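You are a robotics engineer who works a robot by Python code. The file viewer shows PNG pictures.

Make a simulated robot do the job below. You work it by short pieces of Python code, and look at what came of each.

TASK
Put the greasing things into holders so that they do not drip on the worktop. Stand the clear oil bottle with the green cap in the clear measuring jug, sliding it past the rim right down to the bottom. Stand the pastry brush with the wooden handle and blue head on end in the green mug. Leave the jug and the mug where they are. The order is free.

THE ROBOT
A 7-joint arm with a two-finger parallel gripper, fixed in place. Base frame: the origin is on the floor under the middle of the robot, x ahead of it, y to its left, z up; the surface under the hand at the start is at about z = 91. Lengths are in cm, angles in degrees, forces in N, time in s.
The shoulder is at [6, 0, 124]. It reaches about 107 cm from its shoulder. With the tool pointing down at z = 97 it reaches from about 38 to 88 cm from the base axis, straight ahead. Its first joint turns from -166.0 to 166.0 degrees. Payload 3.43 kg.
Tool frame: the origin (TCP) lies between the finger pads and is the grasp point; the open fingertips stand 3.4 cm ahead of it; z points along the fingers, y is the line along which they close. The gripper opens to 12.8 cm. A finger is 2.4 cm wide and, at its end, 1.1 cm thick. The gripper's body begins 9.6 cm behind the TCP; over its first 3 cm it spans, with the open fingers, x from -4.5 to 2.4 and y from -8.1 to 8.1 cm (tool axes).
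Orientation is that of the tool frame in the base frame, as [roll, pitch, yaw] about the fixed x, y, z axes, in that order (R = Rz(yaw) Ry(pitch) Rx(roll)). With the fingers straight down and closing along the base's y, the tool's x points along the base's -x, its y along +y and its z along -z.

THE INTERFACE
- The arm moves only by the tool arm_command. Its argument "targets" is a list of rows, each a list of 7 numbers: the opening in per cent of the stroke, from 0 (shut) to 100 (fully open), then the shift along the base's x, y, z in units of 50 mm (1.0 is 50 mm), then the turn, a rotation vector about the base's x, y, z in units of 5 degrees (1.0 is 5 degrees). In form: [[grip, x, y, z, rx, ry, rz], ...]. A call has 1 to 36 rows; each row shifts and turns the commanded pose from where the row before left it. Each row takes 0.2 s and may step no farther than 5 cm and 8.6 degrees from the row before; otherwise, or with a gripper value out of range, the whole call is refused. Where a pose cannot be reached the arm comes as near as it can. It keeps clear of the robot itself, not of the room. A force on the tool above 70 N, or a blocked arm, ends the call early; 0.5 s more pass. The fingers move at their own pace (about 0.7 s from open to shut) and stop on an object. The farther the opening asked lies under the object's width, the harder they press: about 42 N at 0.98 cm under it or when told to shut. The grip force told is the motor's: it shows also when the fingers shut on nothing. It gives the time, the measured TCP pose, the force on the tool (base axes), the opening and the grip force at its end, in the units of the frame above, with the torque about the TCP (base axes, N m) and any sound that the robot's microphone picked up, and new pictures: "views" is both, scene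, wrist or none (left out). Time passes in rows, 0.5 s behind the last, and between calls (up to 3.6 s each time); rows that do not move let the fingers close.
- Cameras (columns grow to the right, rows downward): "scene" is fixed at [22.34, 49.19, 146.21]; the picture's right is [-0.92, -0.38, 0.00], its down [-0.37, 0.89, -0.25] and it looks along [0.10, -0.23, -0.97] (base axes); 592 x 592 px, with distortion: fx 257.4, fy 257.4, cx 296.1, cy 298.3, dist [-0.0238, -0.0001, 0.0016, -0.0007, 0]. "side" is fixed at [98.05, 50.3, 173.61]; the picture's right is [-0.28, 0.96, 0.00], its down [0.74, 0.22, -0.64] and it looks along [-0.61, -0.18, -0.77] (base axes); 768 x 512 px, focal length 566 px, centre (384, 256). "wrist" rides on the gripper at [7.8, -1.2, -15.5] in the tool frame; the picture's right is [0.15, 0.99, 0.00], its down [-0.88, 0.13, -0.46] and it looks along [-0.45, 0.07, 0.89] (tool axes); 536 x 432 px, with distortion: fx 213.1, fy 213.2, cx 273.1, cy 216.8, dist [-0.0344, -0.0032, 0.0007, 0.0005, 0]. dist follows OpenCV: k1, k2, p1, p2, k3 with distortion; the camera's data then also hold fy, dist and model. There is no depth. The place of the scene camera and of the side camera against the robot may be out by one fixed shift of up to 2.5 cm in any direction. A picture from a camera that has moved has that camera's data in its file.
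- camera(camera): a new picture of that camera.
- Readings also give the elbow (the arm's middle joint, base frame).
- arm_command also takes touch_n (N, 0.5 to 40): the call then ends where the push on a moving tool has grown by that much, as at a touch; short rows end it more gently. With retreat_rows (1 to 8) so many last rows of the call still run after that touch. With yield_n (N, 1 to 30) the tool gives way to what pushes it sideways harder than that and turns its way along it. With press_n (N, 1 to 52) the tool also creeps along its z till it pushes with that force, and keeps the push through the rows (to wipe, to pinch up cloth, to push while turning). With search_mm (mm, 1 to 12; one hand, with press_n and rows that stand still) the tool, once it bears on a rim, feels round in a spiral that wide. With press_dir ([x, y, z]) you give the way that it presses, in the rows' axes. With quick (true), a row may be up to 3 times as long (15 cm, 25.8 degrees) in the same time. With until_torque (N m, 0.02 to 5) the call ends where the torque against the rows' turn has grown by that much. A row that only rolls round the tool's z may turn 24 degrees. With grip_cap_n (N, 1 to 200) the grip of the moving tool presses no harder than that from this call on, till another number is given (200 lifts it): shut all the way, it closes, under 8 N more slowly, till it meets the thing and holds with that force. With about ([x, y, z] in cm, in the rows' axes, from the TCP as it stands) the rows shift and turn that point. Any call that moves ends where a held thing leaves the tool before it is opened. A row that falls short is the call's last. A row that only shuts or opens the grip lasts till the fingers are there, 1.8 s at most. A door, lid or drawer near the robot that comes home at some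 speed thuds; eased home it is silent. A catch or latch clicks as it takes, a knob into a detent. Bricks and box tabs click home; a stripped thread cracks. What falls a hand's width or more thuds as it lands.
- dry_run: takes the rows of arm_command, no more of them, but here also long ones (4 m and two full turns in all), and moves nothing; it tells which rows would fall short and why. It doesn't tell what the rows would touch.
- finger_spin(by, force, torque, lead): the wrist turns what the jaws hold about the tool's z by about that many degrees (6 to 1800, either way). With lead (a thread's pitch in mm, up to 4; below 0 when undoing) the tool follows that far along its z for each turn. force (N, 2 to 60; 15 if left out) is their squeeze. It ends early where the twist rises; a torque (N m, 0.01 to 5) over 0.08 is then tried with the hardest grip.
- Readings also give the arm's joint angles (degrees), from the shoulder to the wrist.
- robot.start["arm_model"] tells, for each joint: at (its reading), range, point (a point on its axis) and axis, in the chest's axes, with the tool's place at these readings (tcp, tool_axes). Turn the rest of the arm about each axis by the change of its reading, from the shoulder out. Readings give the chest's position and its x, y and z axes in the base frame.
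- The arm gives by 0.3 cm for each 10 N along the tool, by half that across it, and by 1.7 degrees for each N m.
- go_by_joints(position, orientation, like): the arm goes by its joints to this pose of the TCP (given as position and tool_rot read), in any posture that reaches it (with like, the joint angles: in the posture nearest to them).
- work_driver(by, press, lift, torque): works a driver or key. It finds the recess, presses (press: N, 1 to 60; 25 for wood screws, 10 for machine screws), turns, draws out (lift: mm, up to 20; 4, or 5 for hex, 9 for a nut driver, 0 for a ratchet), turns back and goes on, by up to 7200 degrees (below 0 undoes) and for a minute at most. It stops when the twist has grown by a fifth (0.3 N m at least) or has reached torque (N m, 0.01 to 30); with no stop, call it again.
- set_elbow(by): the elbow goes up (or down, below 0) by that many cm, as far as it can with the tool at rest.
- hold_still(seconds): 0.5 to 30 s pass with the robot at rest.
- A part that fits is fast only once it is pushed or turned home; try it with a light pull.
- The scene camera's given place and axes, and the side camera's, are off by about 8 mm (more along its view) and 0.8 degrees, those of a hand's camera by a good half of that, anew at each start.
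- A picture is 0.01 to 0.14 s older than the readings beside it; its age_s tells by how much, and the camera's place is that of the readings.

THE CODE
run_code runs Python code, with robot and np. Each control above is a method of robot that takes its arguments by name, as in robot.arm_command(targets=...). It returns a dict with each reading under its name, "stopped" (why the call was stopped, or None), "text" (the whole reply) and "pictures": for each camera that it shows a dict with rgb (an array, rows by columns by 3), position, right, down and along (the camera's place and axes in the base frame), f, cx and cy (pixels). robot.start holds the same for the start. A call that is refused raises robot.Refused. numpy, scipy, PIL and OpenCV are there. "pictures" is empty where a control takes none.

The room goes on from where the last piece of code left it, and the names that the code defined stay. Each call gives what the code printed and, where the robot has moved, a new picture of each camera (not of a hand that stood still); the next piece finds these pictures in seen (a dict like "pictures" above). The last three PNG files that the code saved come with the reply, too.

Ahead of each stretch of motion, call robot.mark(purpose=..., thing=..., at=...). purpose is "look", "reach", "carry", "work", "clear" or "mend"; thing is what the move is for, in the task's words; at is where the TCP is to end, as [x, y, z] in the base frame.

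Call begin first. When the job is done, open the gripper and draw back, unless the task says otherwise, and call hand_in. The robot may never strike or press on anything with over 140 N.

Request:
begin()

```text
The code runs in /workdir/runs/start0.
time: 0.0
position: [28.07, 37.01, 124.59]
tool_rot: [-180.0, 0.0, -180.0]
wrist_force: [-0.3, 0.2, 0.3]
moment: [-0.03, 0.02, 0.01]
gripper_width: 12.81
grip_force: 0.0
joint angles: [-3.5, 103.8, -61.7, 116.7, -63.8, 107.7, -52.1]
elbow: [47.3, 6.02, 136.1]
chest position: [5.99, 0.05, 123.99]
chest axes: [[1.0, 0.0, 0.0001], [0.0, 1.0, 0.0], [-0.0001, 0.0, 1.0]]
at 0 s; pictures: scene, wrist, side
```

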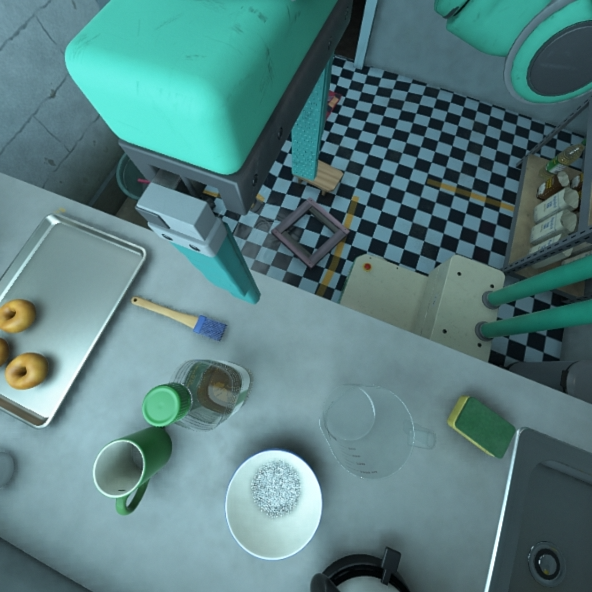

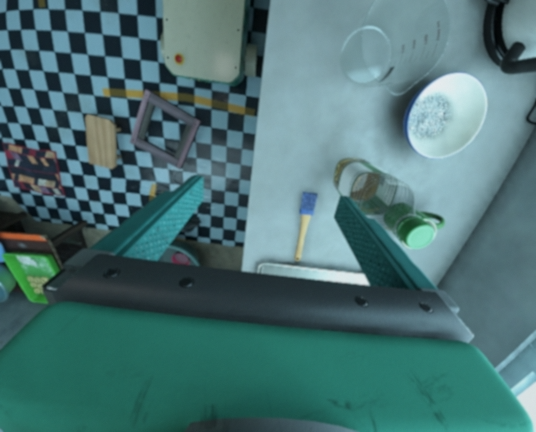

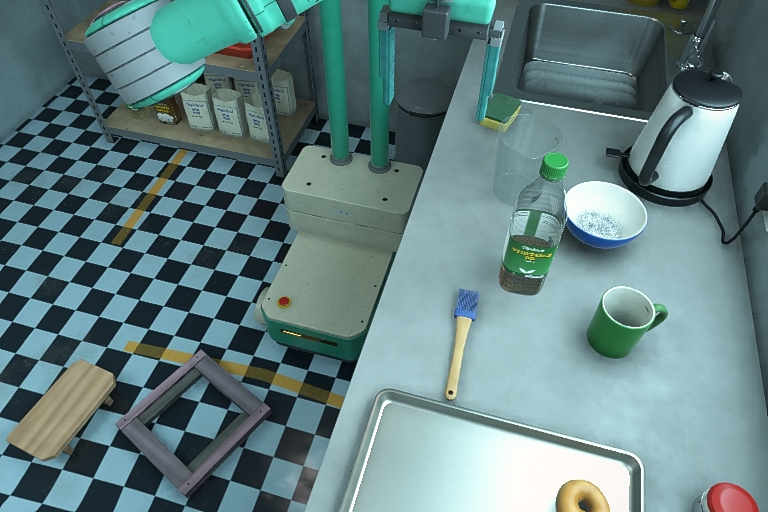

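```python
import cv2, json
from PIL import Image
S=robot.start
print(S.keys())
for k,p in S['pictures'].items():
    print(k,{a:(b if a!='rgb' else b.shape) for a,b in p.items()})
print(S['arm_model'])
def crop(p,box,sc,name,grid=None):
    im=p['rgb'] if isinstance(p,dict) else p
    x0,y0,x1,y1=box
    c=cv2.resize(np.ascontiguousarray(im[y0:y1,x0:x1]).astype(np.uint8),None,fx=sc,fy=sc,interpolation=cv2.INTER_CUBIC)
    if grid:
        for x in range((x0//grid+1)*grid,x1,grid):
            X=int((x-x0+.5)*sc); cv2.line(c,(X,0),(X,8),(255,255,0),1); cv2.putText(c,str(x),(X-12,20),0,0.4,(255,255,0),1)
        for y in range((y0//grid+1)*grid,y1,grid):
            Y=int((y-y0+.5)*sc); cv2.line(c,(0,Y),(8,Y),(255,255,0),1); cv2.putText(c,str(y),(10,Y+4),0,0.4,(255,255,0),1)
    Image.fromarray(c).save(name)
    return c
P=S['pictures']
crop(P['scene'],(80,270,280,530),5,'a.png',20)
crop(P['scene'],(300,360,460,500),6,'b.png',20)
crop(P['side'],(430,90,690,410),4,'c.png',20)
```

```text
dict_keys(['stopped', 'text', 'time', 'position', 'tool_rot', 'wrist_force', 'moment', 'gripper_width', 'grip_force', 'joint angles', 'elbow', 'chest position', 'chest axes', 'pictures', 'arm_model'])
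scene {'position': array([ 22.34,  49.19, 146.21]), 'right': array([-0.9232, -0.3843,  0.    ]), 'down': array([-0.3722,  0.8942, -0.2489]), 'along': array([ 0.0956, -0.2298, -0.9685]), 'f': 257.4, 'cx': 296.1, 'cy': 298.3, 'fy': 257.4, 'dist': array([-0.0238, -0.0001,  0.0016, -0.0007,  0.    ]), 'model': 'radial', 'age_s': 0.099, 'rgb': (592, 592, 3)}
wrist {'position': array([ 20.27,  35.71, 140.04]), 'right': array([-1.476e-01,  9.890e-01,  7.000e-04]), 'down': array([0.8803, 0.1311, 0.4561]), 'along': array([ 0.451 ,  0.068 , -0.8899]), 'f': 213.1, 'cx': 273.1, 'cy': 216.8, 'fy': 213.2, 'dist': array([-0.0344, -0.0032,  0.0007,  0.0005,  0.    ]), 'model': 'radial', 'age_s': 0.092, 'rgb': (432, 536, 3)}
side {'position': array([ 98.05,  50.3 , 173.61]), 'right': array([-0.2817,  0.9595,  0.    ]), 'down': array([ 0.7373,  0.2165, -0.6399]), 'along': array([-0.614 , -0.1803, -0.7684]), 'f': 566.0, 'cx': 384.0, 'cy': 256.0, 'age_s': 0.079, 'rgb': (512, 768, 3)}
{'at': [-3.54, 103.8, -61.66, 116.73, -63.81, 107.73, -52.08], 'range': [[-164.0, 164.0], [-84.0, 124.0], [-147.0, 147.0], [2.0, 147.0], [-164.0, 164.0], [-115.0, 115.0], [-172.0, 172.0]], 'point': [[0.01, -0.01, 10.02], [0.01, -0.01, 0.02], [12.65, 0.77, 3.12], [41.46, 6.13, 12.25], [37.44, 17.2, 17.71], [22.1, 36.9, 25.69], [22.1, 36.9, 18.69]], 'axis': [[-0.0001, 0.0, -1.0], [0.0617, -0.9981, -0.0001], [0.9693, 0.0599, 0.2384], [-0.1802, -0.4869, 0.8547], [-0.5853, 0.7514, 0.3046], [-0.7889, -0.6145, 0.0001], [-0.0002, 0.0001, -1.0]], 'slides': [False, False, False, False, False, False, False], 'tcp': [22.1, 36.9, 0.59], 'tool_axes': [[-1.0, 0.0001, 0.0002], [0.0001, 1.0, 0.0001], [-0.0002, 0.0001, -1.0]]}
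at 0 s; pictures: a.png, b.png, c.png
```

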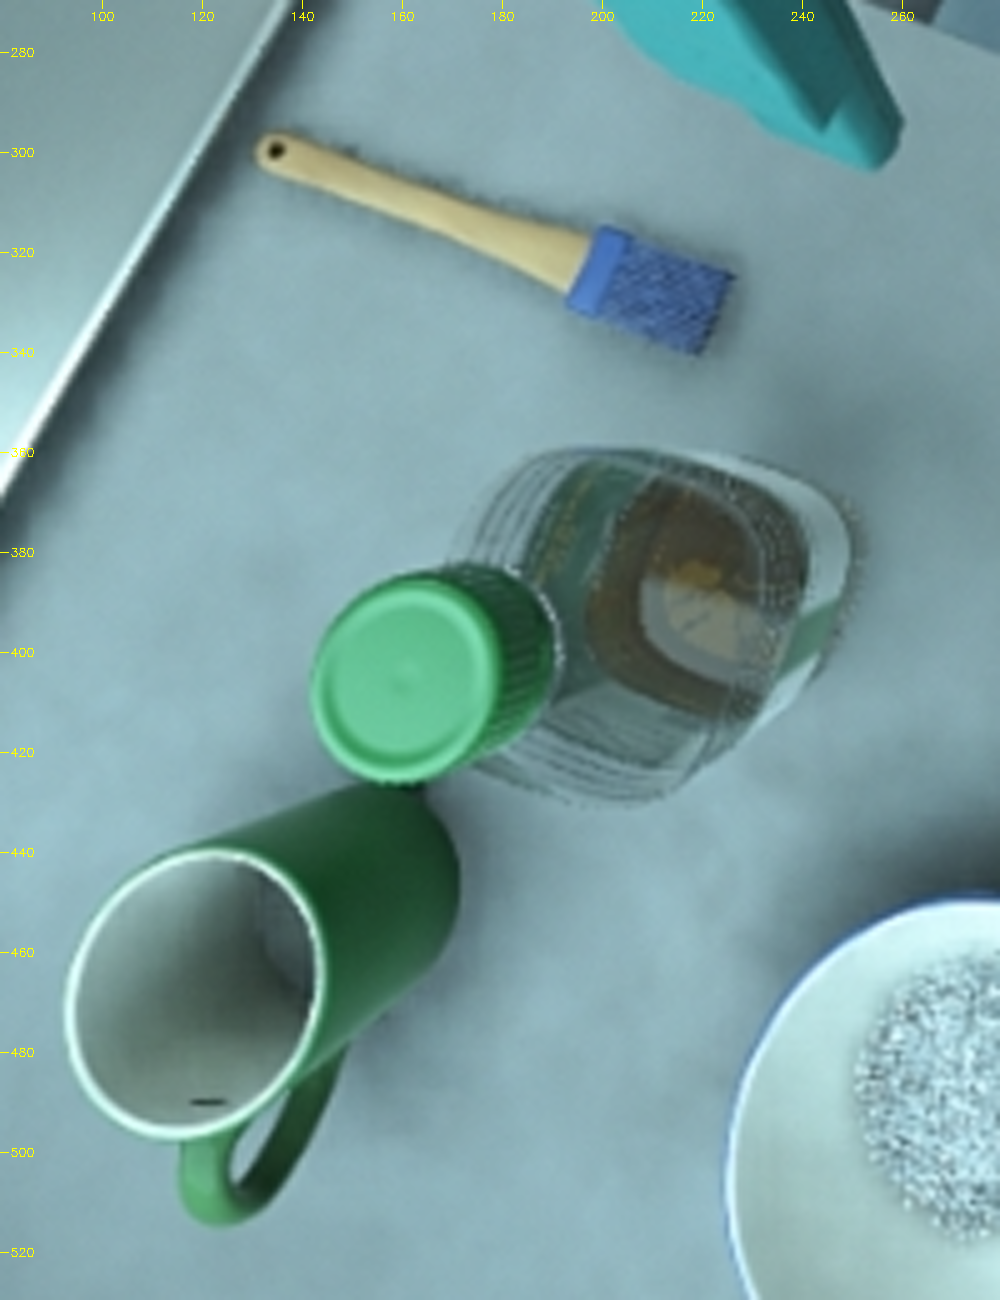

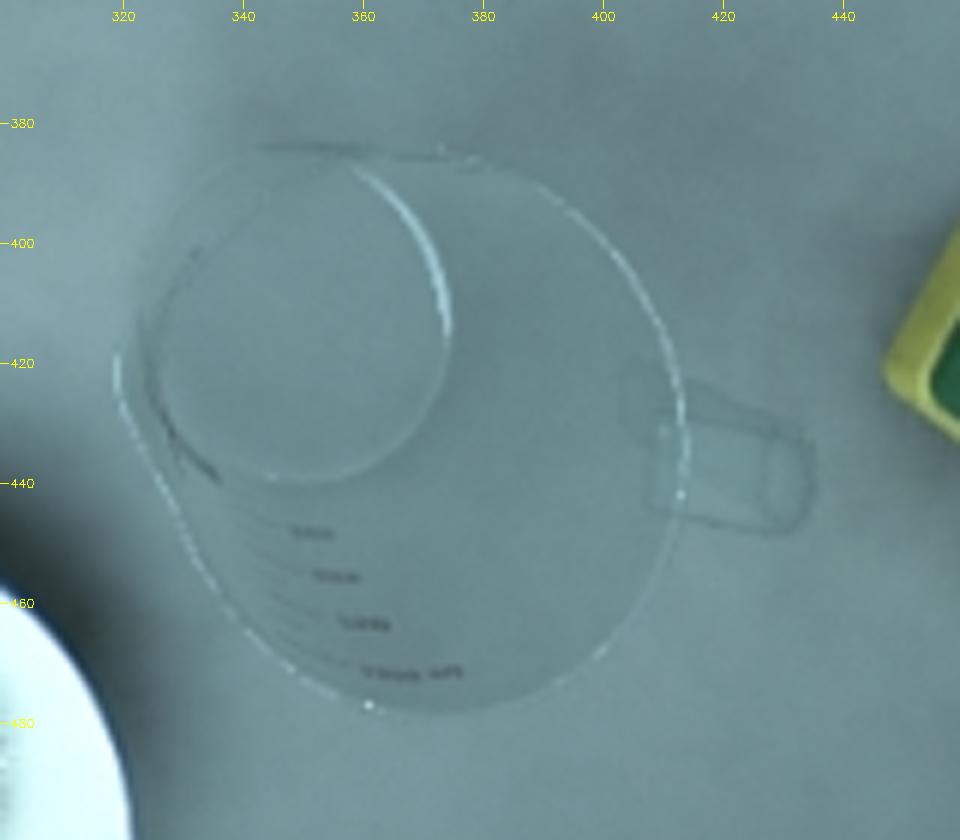

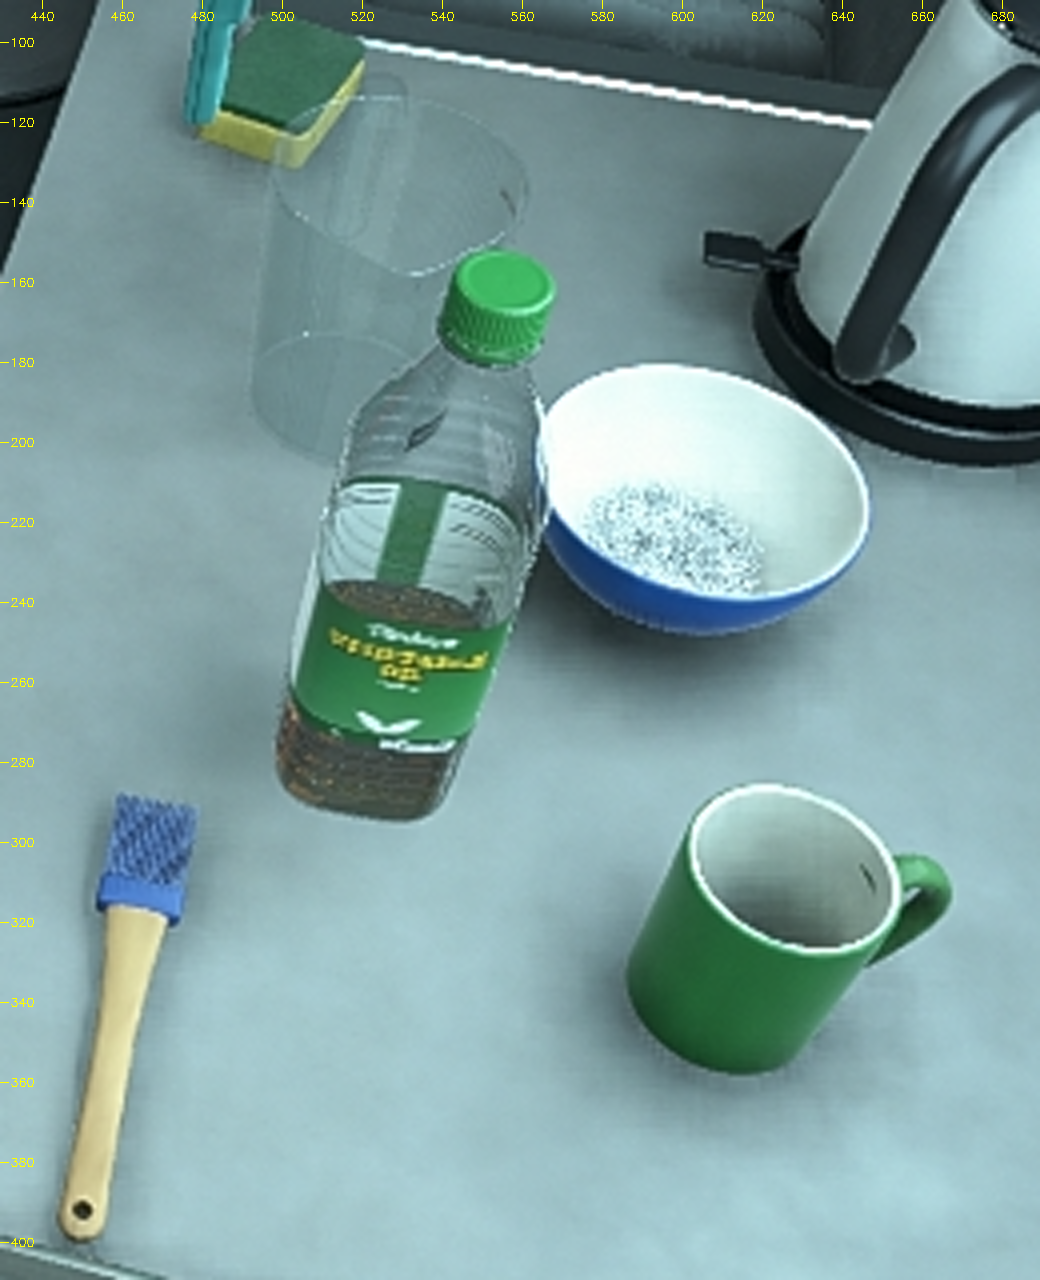

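```python
def avg(cam,n=6):
    ims=[]
    for i in range(n):
        r=robot.camera(camera=cam); p=r['pictures'][cam]; ims.append(p['rgb'].astype(float))
    q=dict(p); q['rgb']=np.clip(np.mean(ims,0)+.5,0,255).astype(np.uint8); q['rgbf']=np.mean(ims,0)
    return q
A0={c:avg(c,8) for c in ['scene','side','wrist']}
print({c:{k:v for k,v in A0[c].items() if not k.startswith('rgb')} for c in ['wrist']})
crop(A0['wrist'],(280,0,536,140),5,'a.png',20)
crop(A0['wrist'],(250,140,480,300),5,'b.png',20)
crop(A0['side'],(360,0,600,220),5,'c.png',20)
```

```text
{'wrist': {'position': array([ 20.27,  35.71, 140.04]), 'right': array([-1.476e-01,  9.890e-01,  7.000e-04]), 'down': array([0.8803, 0.1311, 0.4561]), 'along': array([ 0.451 ,  0.068 , -0.8899]), 'f': 213.1, 'cx': 273.1, 'cy': 216.8, 'fy': 213.2, 'dist': array([-0.0344, -0.0032,  0.0007,  0.0005,  0.    ]), 'model': 'radial', 'age_s': 0.092}}
at 0 s; pictures: a.png, b.png, c.png
```

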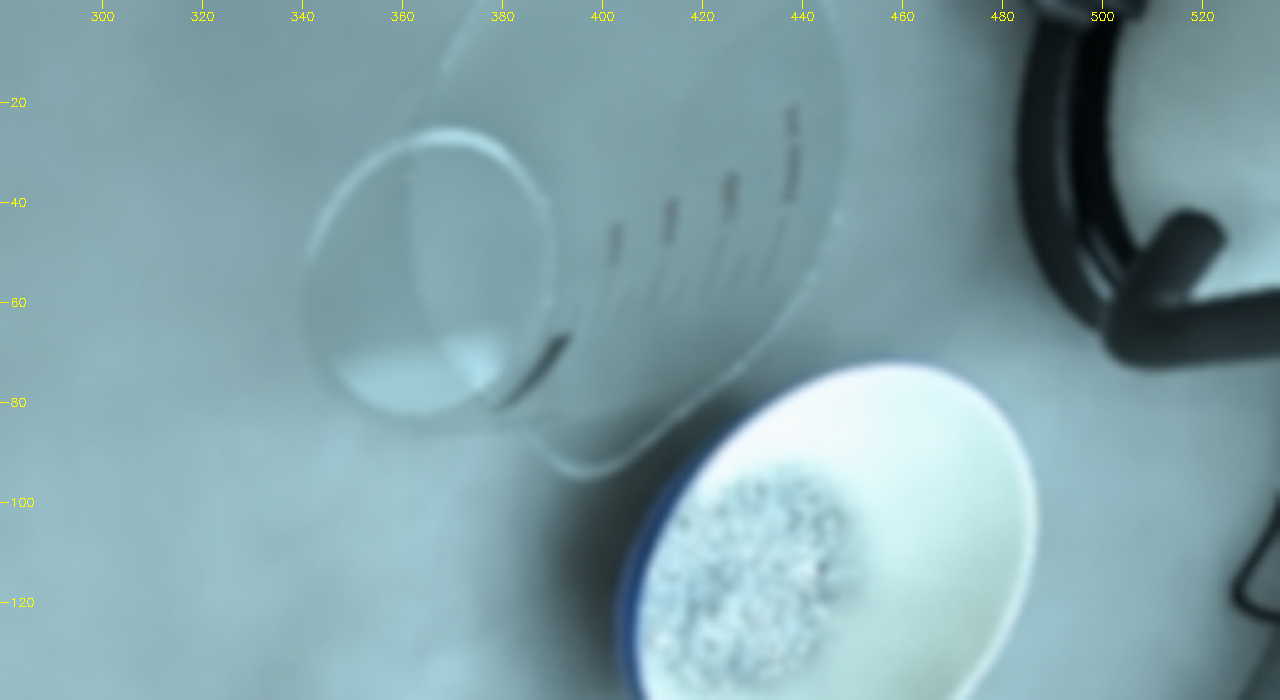

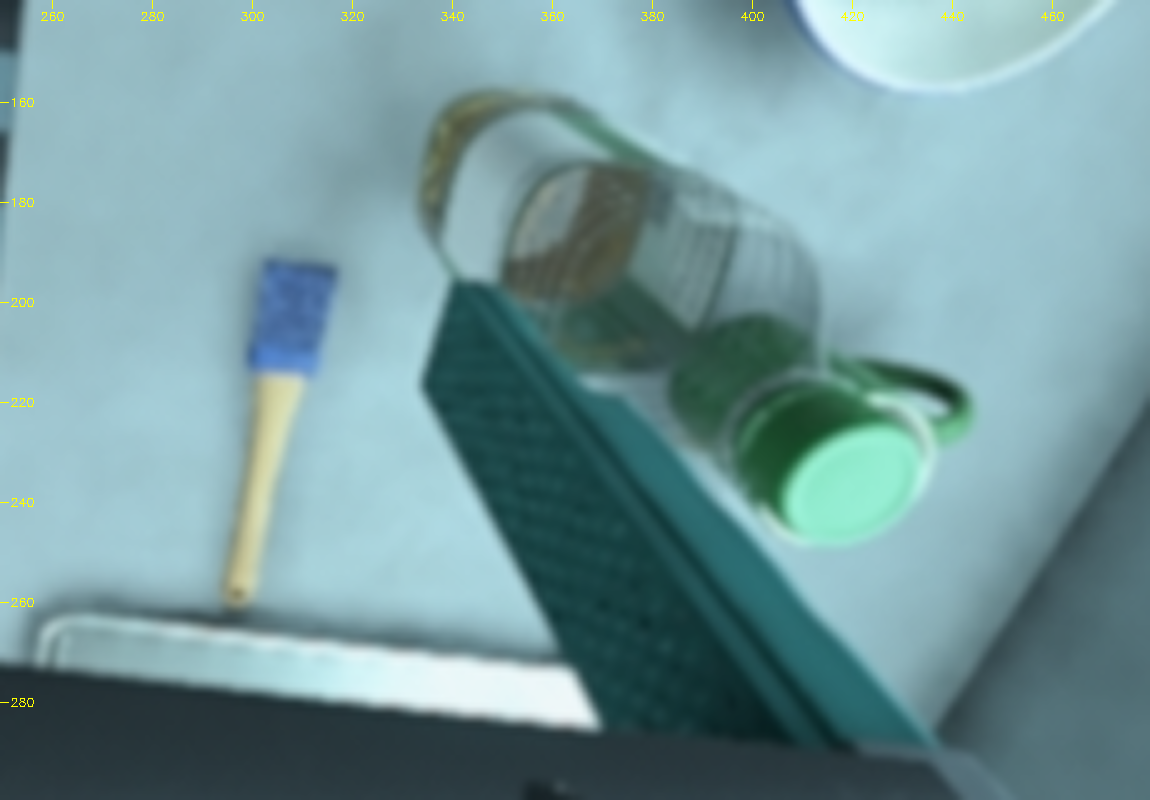

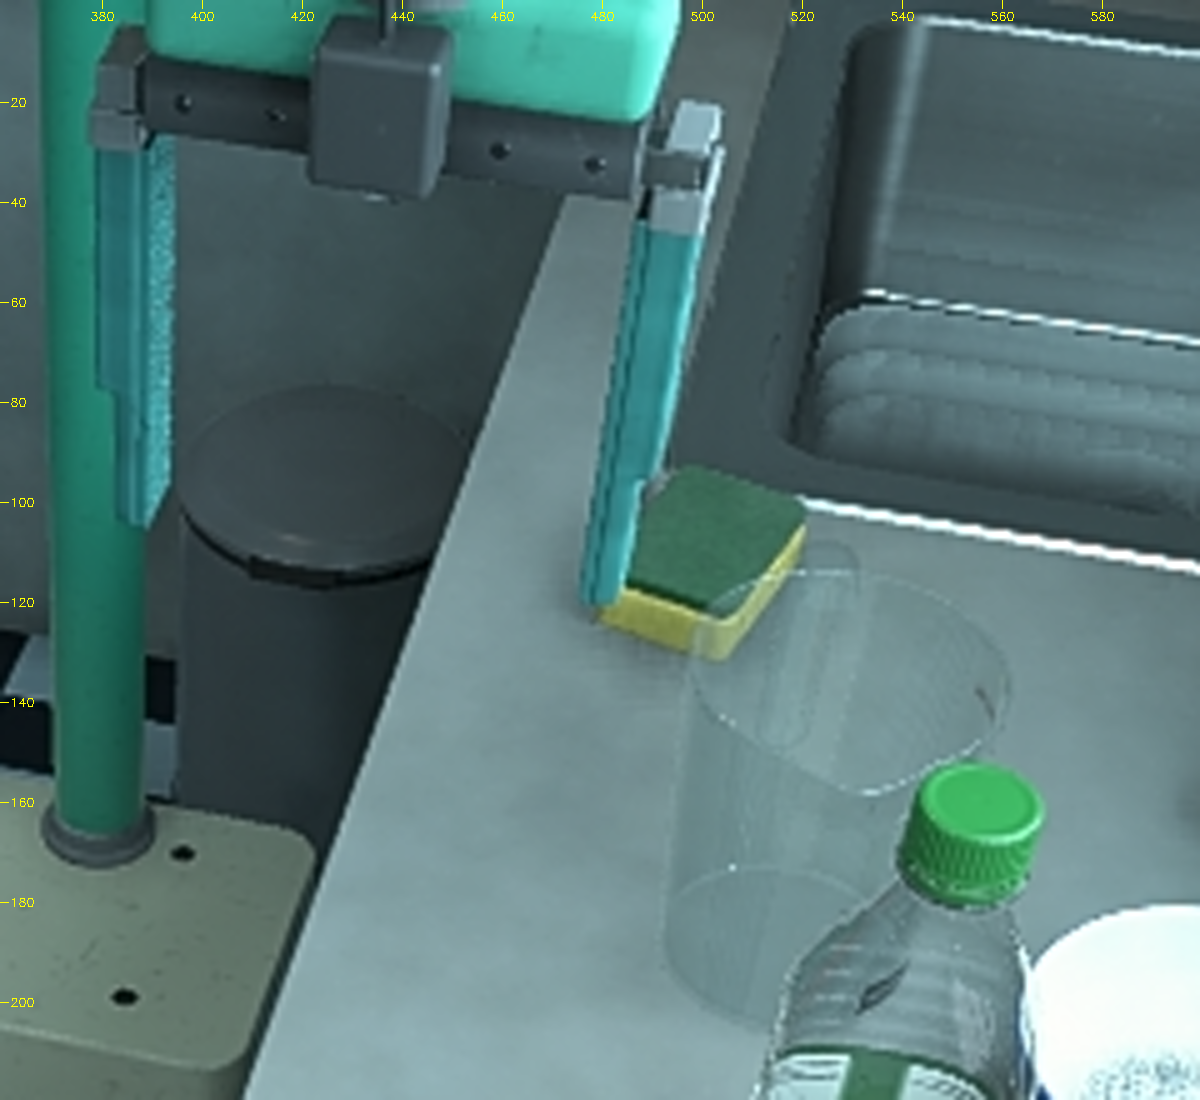

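```python
from scipy.spatial.transform import Rotation as Rot
from scipy.optimize import least_squares
def camof(p):
    R=np.array([p['right'],p['down'],p['along']],float)
    U,_,Vt=np.linalg.svd(R); R=U@Vt
    return dict(R=R,c=np.array(p['position'],float),K=np.array([[p['f'],0,p['cx']],[0,p.get('fy',p['f']),p['cy']],[0,0,1.]]),d=np.array(p.get('dist',np.zeros(5)),float))
def proj(C,X):
    X=np.atleast_2d(np.array(X,float)); Y=(X-C['c'])@C['R'].T
    x=Y[:,0]/Y[:,2]; y=Y[:,1]/Y[:,2]; k1,k2,p1,p2,k3=C['d']; r2=x*x+y*y
    s=1+k1*r2+k2*r2**2+k3*r2**3
    xd=x*s+2*p1*x*y+p2*(r2+2*x*x); yd=y*s+p1*(r2+2*y*y)+2*p2*x*y
    return np.c_[C['K'][0,0]*xd+C['K'][0,2],C['K'][1,1]*yd+C['K'][1,2]]
def ray(C,uv):
    uv=np.atleast_2d(np.array(uv,float))
    n=cv2.undistortPointsIter(uv.reshape(-1,1,2),C['K'],C['d'],None,None,(3,50,1e-9)).reshape(-1,2) if hasattr(cv2,'undistortPointsIter') else cv2.undistortPoints(uv.reshape(-1,1,2),C['K'],C['d']).reshape(-1,2)
    d=np.c_[n,np.ones(len(n))]@C['R']
    return d/np.linalg.norm(d,axis=1,keepdims=True)
def onz(C,uv,z):
    d=ray(C,uv); return C['c']+d*((z-C['c'][2])/d[:,2])[:,None]
def tri(obs):
    Am=np.zeros((3,3));b=np.zeros(3)
    for C,uv in obs:
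        d=ray(C,uv)[0]; M=np.eye(3)-np.outer(d,d); Am+=M; b+=M@C['c']
    X=np.linalg.solve(Am,b)
    return X,[np.round(proj(C,X)[0]-uv,1) for C,uv in obs]
np.set_printoptions(precision=2,suppress=True,linewidth=160)
C0={k:camof(A0[k]) for k in A0}
pts={'hole':dict(scene=(134.7,299.7),side=(450.25,392.0),wrist=(296.9,258.3)),
 'cap':dict(scene=(160.1,405.9),side=(555.5,160.3),wrist=(420.1,236.3)),
 'tip1':dict(scene=(226.5,324.3),side=(458.8,288.8),wrist=(302.3,191.5)),
 'tip2':dict(scene=(219.5,340.1),side=(478.5,291),wrist=(316.7,192.7)),
 'mug':dict(scene=(118.5,468),side=(628.3,306.8)),
 'spout':dict(scene=(318.3,421),side=(533,158),wrist=(396,94)),
 'jugbot':dict(scene=(349.5,412),wrist=(365,54)),
}
for n,o in pts.items():
    print(n,tri([(C0[k],o[k]) for k in o]))
    if n in('hole','tip1','tip2','jugbot'):
        for k in o: print('   ',k,onz(C0[k],o[k],91.8))
for k in C0:
    print(k,proj(C0[k],[[28.07+a,37.01+b,124.59-3.4] for b in(-6.4,6.4) for a in (-1.2,1.2)]))
crop(A0['scene'],(100,40,400,340),4,'a.png',20)
crop(A0['wrist'],(0,0,300,300),4,'b.png',20)
crop(A0['side'],(0,130,440,512),3,'c.png',20)
```

```text
hole (array([57.44, 48.98, 93.26]), [array([10.3, -1.6]), array([-0.,  2.]), array([3.5, 5.6])])
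    scene [[60.35 50.17 91.8 ]]
    side [[56.37 48.88 91.8 ]]
    wrist [[56.77 48.   91.8 ]]
cap (array([ 31.74,  56.43, 119.71]), [array([18.3, -9.2]), array([0.1, 4.4]), array([12. , 10.5])])
tip1 (array([37.58, 46.23, 93.02]), [array([ 7.6, -2.4]), array([-0.3,  1.8]), array([3.8, 4.9])])
    scene [[39.2  47.25 91.8 ]]
    side [[36.25 46.14 91.8 ]]
    wrist [[36.94 45.32 91.8 ]]
tip2 (array([37.31, 49.65, 93.31]), [array([ 8.1, -2.6]), array([-0.3,  1.9]), array([4. , 5.1])])
    scene [[39.07 50.81 91.8 ]]
    side [[35.74 49.62 91.8 ]]
    wrist [[36.72 48.82 91.8 ]]
mug (array([ 40.92,  72.47, 103.57]), [array([ 2.6, -5.2]), array([ 4.8, -0.8])])
spout (array([ 15.84,  53.88, 106.54]), [array([ 7.1, -7.5]), array([-0.5,  3.5]), array([9.9, 3. ])])
jugbot (array([ 6.47, 54.29, 82.55]), [array([1.7, 0.7]), array([-0.7,  2.1])])
    scene [[ 9.13 53.55 91.8 ]]
    wrist [[ 8.35 51.32 91.8 ]]
scene [[322.22 191.62]
 [302.57 184.66]
 [276.68 292.1 ]
 [255.12 283.4 ]]
side [[391.51 106.  ]
 [387.19 115.07]
 [473.27 120.34]
 [470.27 129.91]]
wrist [[207.21 179.04]
 [206.94 202.89]
 [342.51 198.19]
 [335.53 220.14]]
at 0 s; pictures: a.png, b.png, c.png
```

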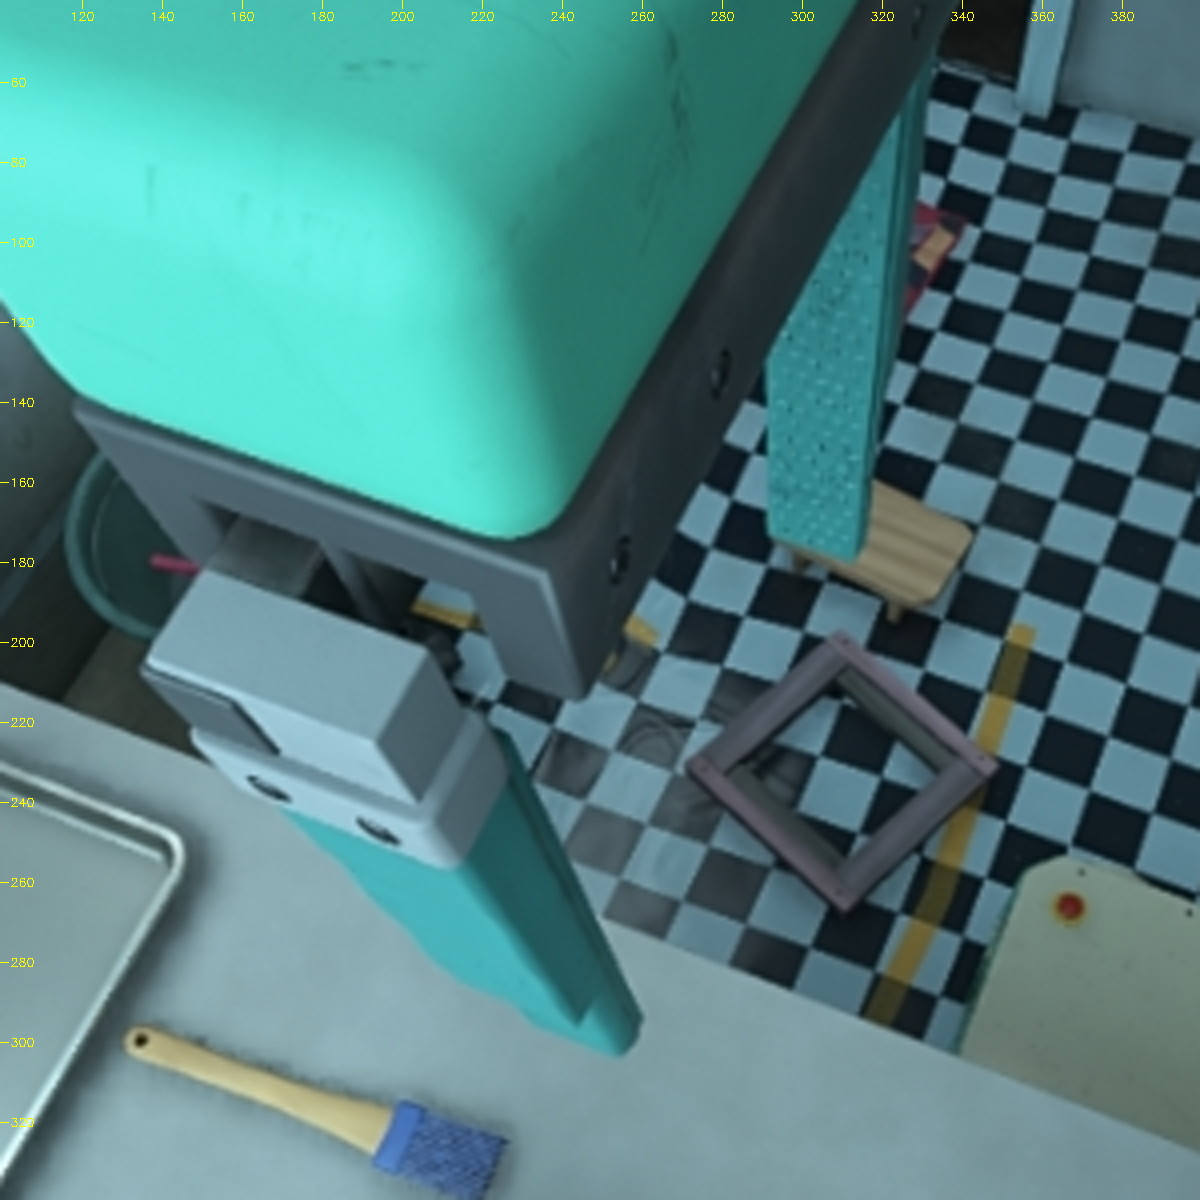

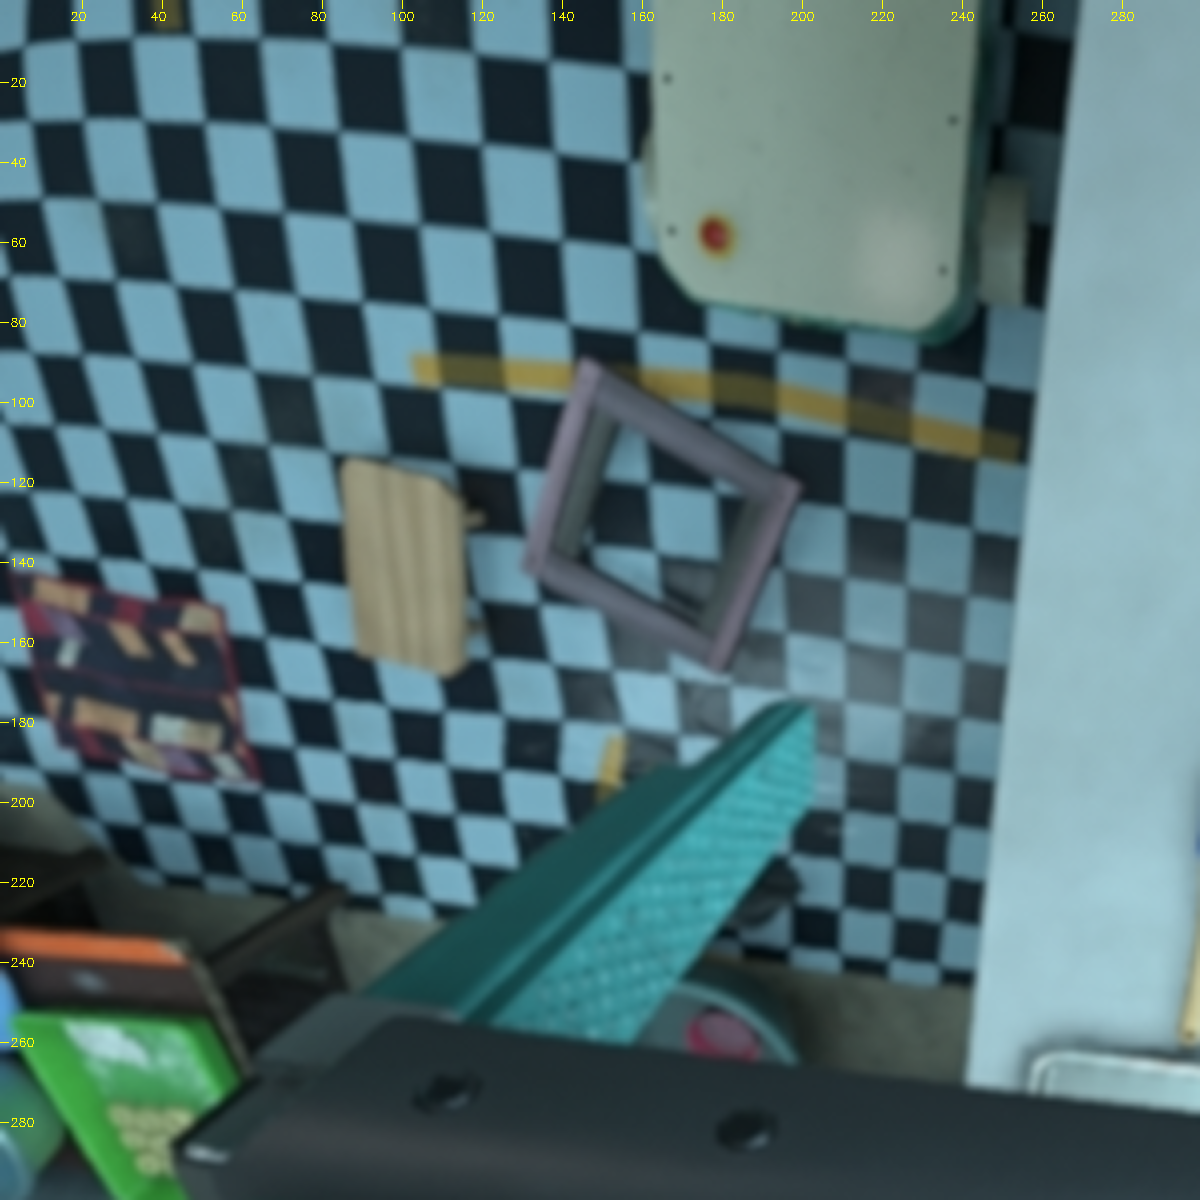

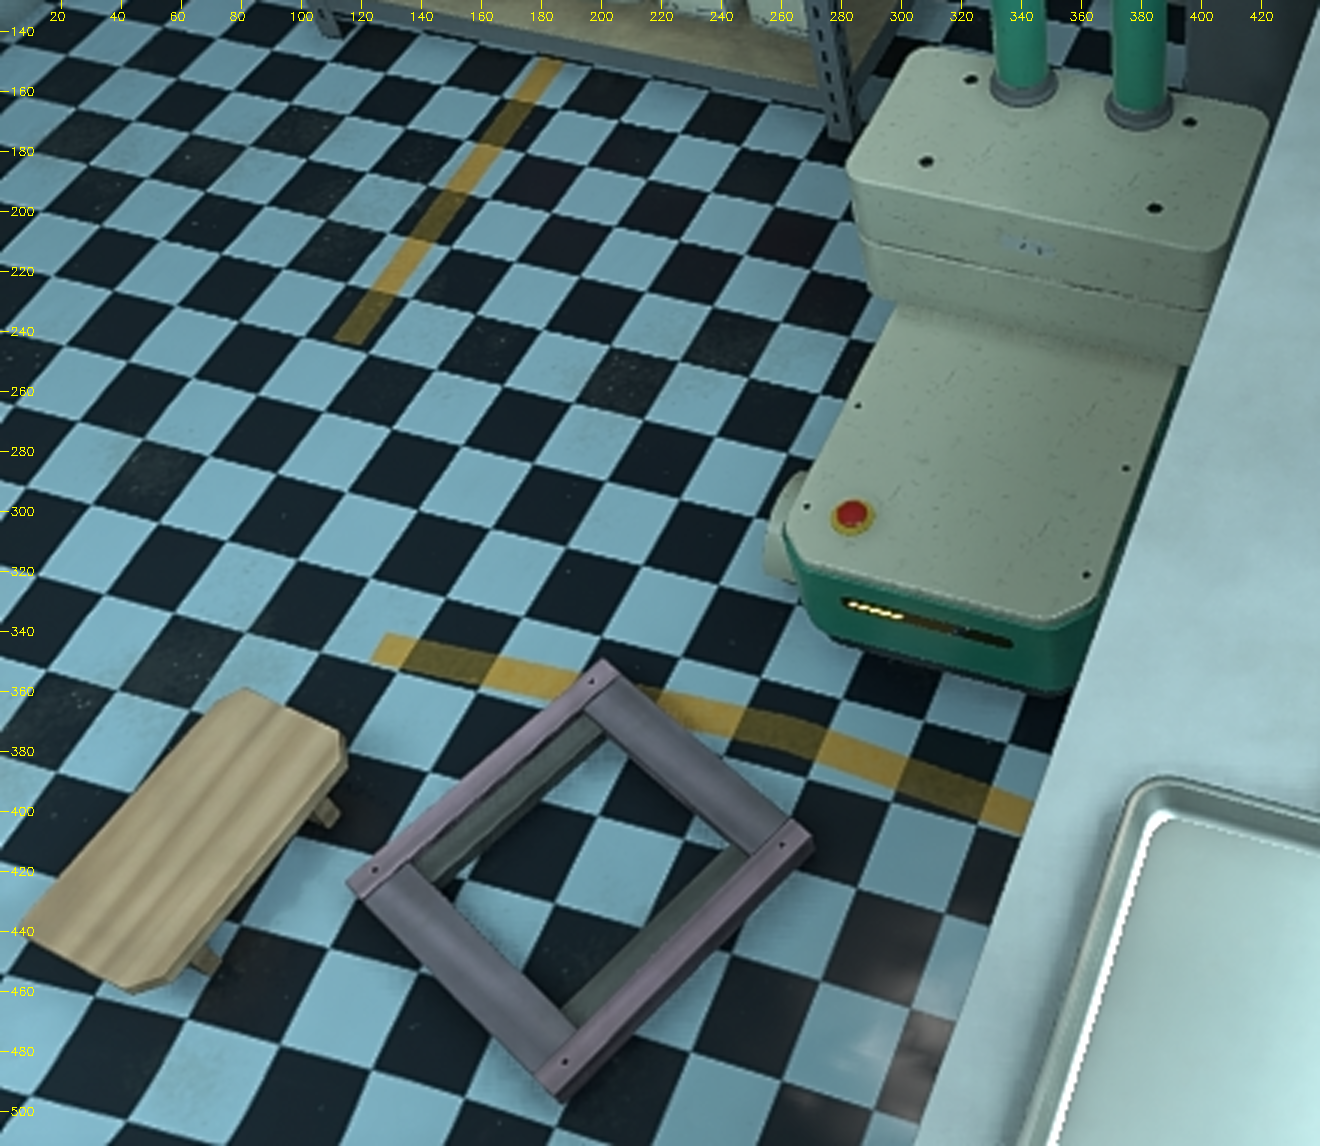

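```python
from scipy import ndimage as ndi
def saddles(p,sig=1.5,thr=0.12):
    g=(p['rgbf'] if 'rgbf' in p else p['rgb'].astype(float)).mean(2)
    gxx=ndi.gaussian_filter(g,sig,order=(0,2));gyy=ndi.gaussian_filter(g,sig,order=(2,0));gxy=ndi.gaussian_filter(g,sig,order=(1,1))
    gx=ndi.gaussian_filter(g,sig,order=(0,1));gy=ndi.gaussian_filter(g,sig,order=(1,0))
    s=gxy**2-gxx*gyy
    m=(s==ndi.maximum_filter(s,5))&(s>thr*np.percentile(s,99.9))
    out=[]
    gs=ndi.gaussian_filter(g,0.7)
    for y,x in zip(*np.nonzero(m)):
        if min(x,y)<6 or x>g.shape[1]-7 or y>g.shape[0]-7: continue
        q=np.array([x,y],float); ok=True
        for it in range(4):
            f=lambda a: ndi.map_coordinates(a,[[q[1]],[q[0]]],order=1)[0]
            H=np.array([[f(gxx),f(gxy)],[f(gxy),f(gyy)]])
            if abs(np.linalg.det(H))<1e-6: ok=False;break
            q-=np.linalg.solve(H,[f(gx),f(gy)])
            if np.abs(q-[x,y]).max()>1.2: ok=False;break
        if not ok: continue
        th=np.linspace(0,2*np.pi,24,endpoint=False)
        v=ndi.map_coordinates(gs,[q[1]+3.5*np.sin(th),q[0]+3.5*np.cos(th)],order=1)
        if np.abs(v-np.roll(v,12)).mean()<0.12*np.ptp(v) and np.ptp(v)>40: out.append(q)
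    return np.array(out)
import matplotlib
SD={k:saddles(A0[k]) for k in A0}
for k in SD:
    W=onz(C0[k],SD[k],0)[:,:2]
    best=[]
    for ang in np.radians(np.arange(-6,6,0.1)):
        c,s=np.cos(ang),np.sin(ang); U=W@np.array([[c,-s],[s,c]])
        for per in np.arange(8,14,0.02):
            z=np.exp(2j*np.pi*U/per).mean(0); best.append((np.abs(z).sum(),np.degrees(ang),per,*(np.angle(z)/2/np.pi*per)))
    print(k,len(W),np.array(max(best)))
```

```text
Traceback (most recent call last):
  File "code4", line 25, in <module>
    import matplotlib
ModuleNotFoundError: No module named 'matplotlib'
at 0 s; pictures: none, as the robot has not moved
```

```python
SD={k:saddles(A0[k]) for k in A0}
G={}
for k in SD:
    W=onz(C0[k],SD[k],0)[:,:2]
    best=[]
    for ang in np.radians(np.arange(-6,6,0.1)):
        c,s=np.cos(ang),np.sin(ang); U=W@np.array([[c,-s],[s,c]])
        for per in np.arange(8,14,0.02):
            z=np.exp(2j*np.pi*U/per).mean(0); best.append((np.abs(z).sum(),np.degrees(ang),per,*(np.angle(z)/2/np.pi*per)))
    G[k]=np.array(max(best))
    print(k,len(W),G[k])
crop(A0['scene'],(260,180,520,370),5,'a.png',20)
crop(A0['wrist'],(0,150,536,370),3,'b.png',20)
crop(A0['scene'],(0,200,300,592),3,'c.png',20)
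```

```text
scene 215 [ 1.33  0.6  10.28 -2.33  1.9 ]
side 174 [ 1.76  0.1  10.24 -5.12 -0.72]
wrist 151 [ 1.55  0.7  10.02 -4.15 -0.35]
at 0 s; pictures: a.png, b.png, c.png
```

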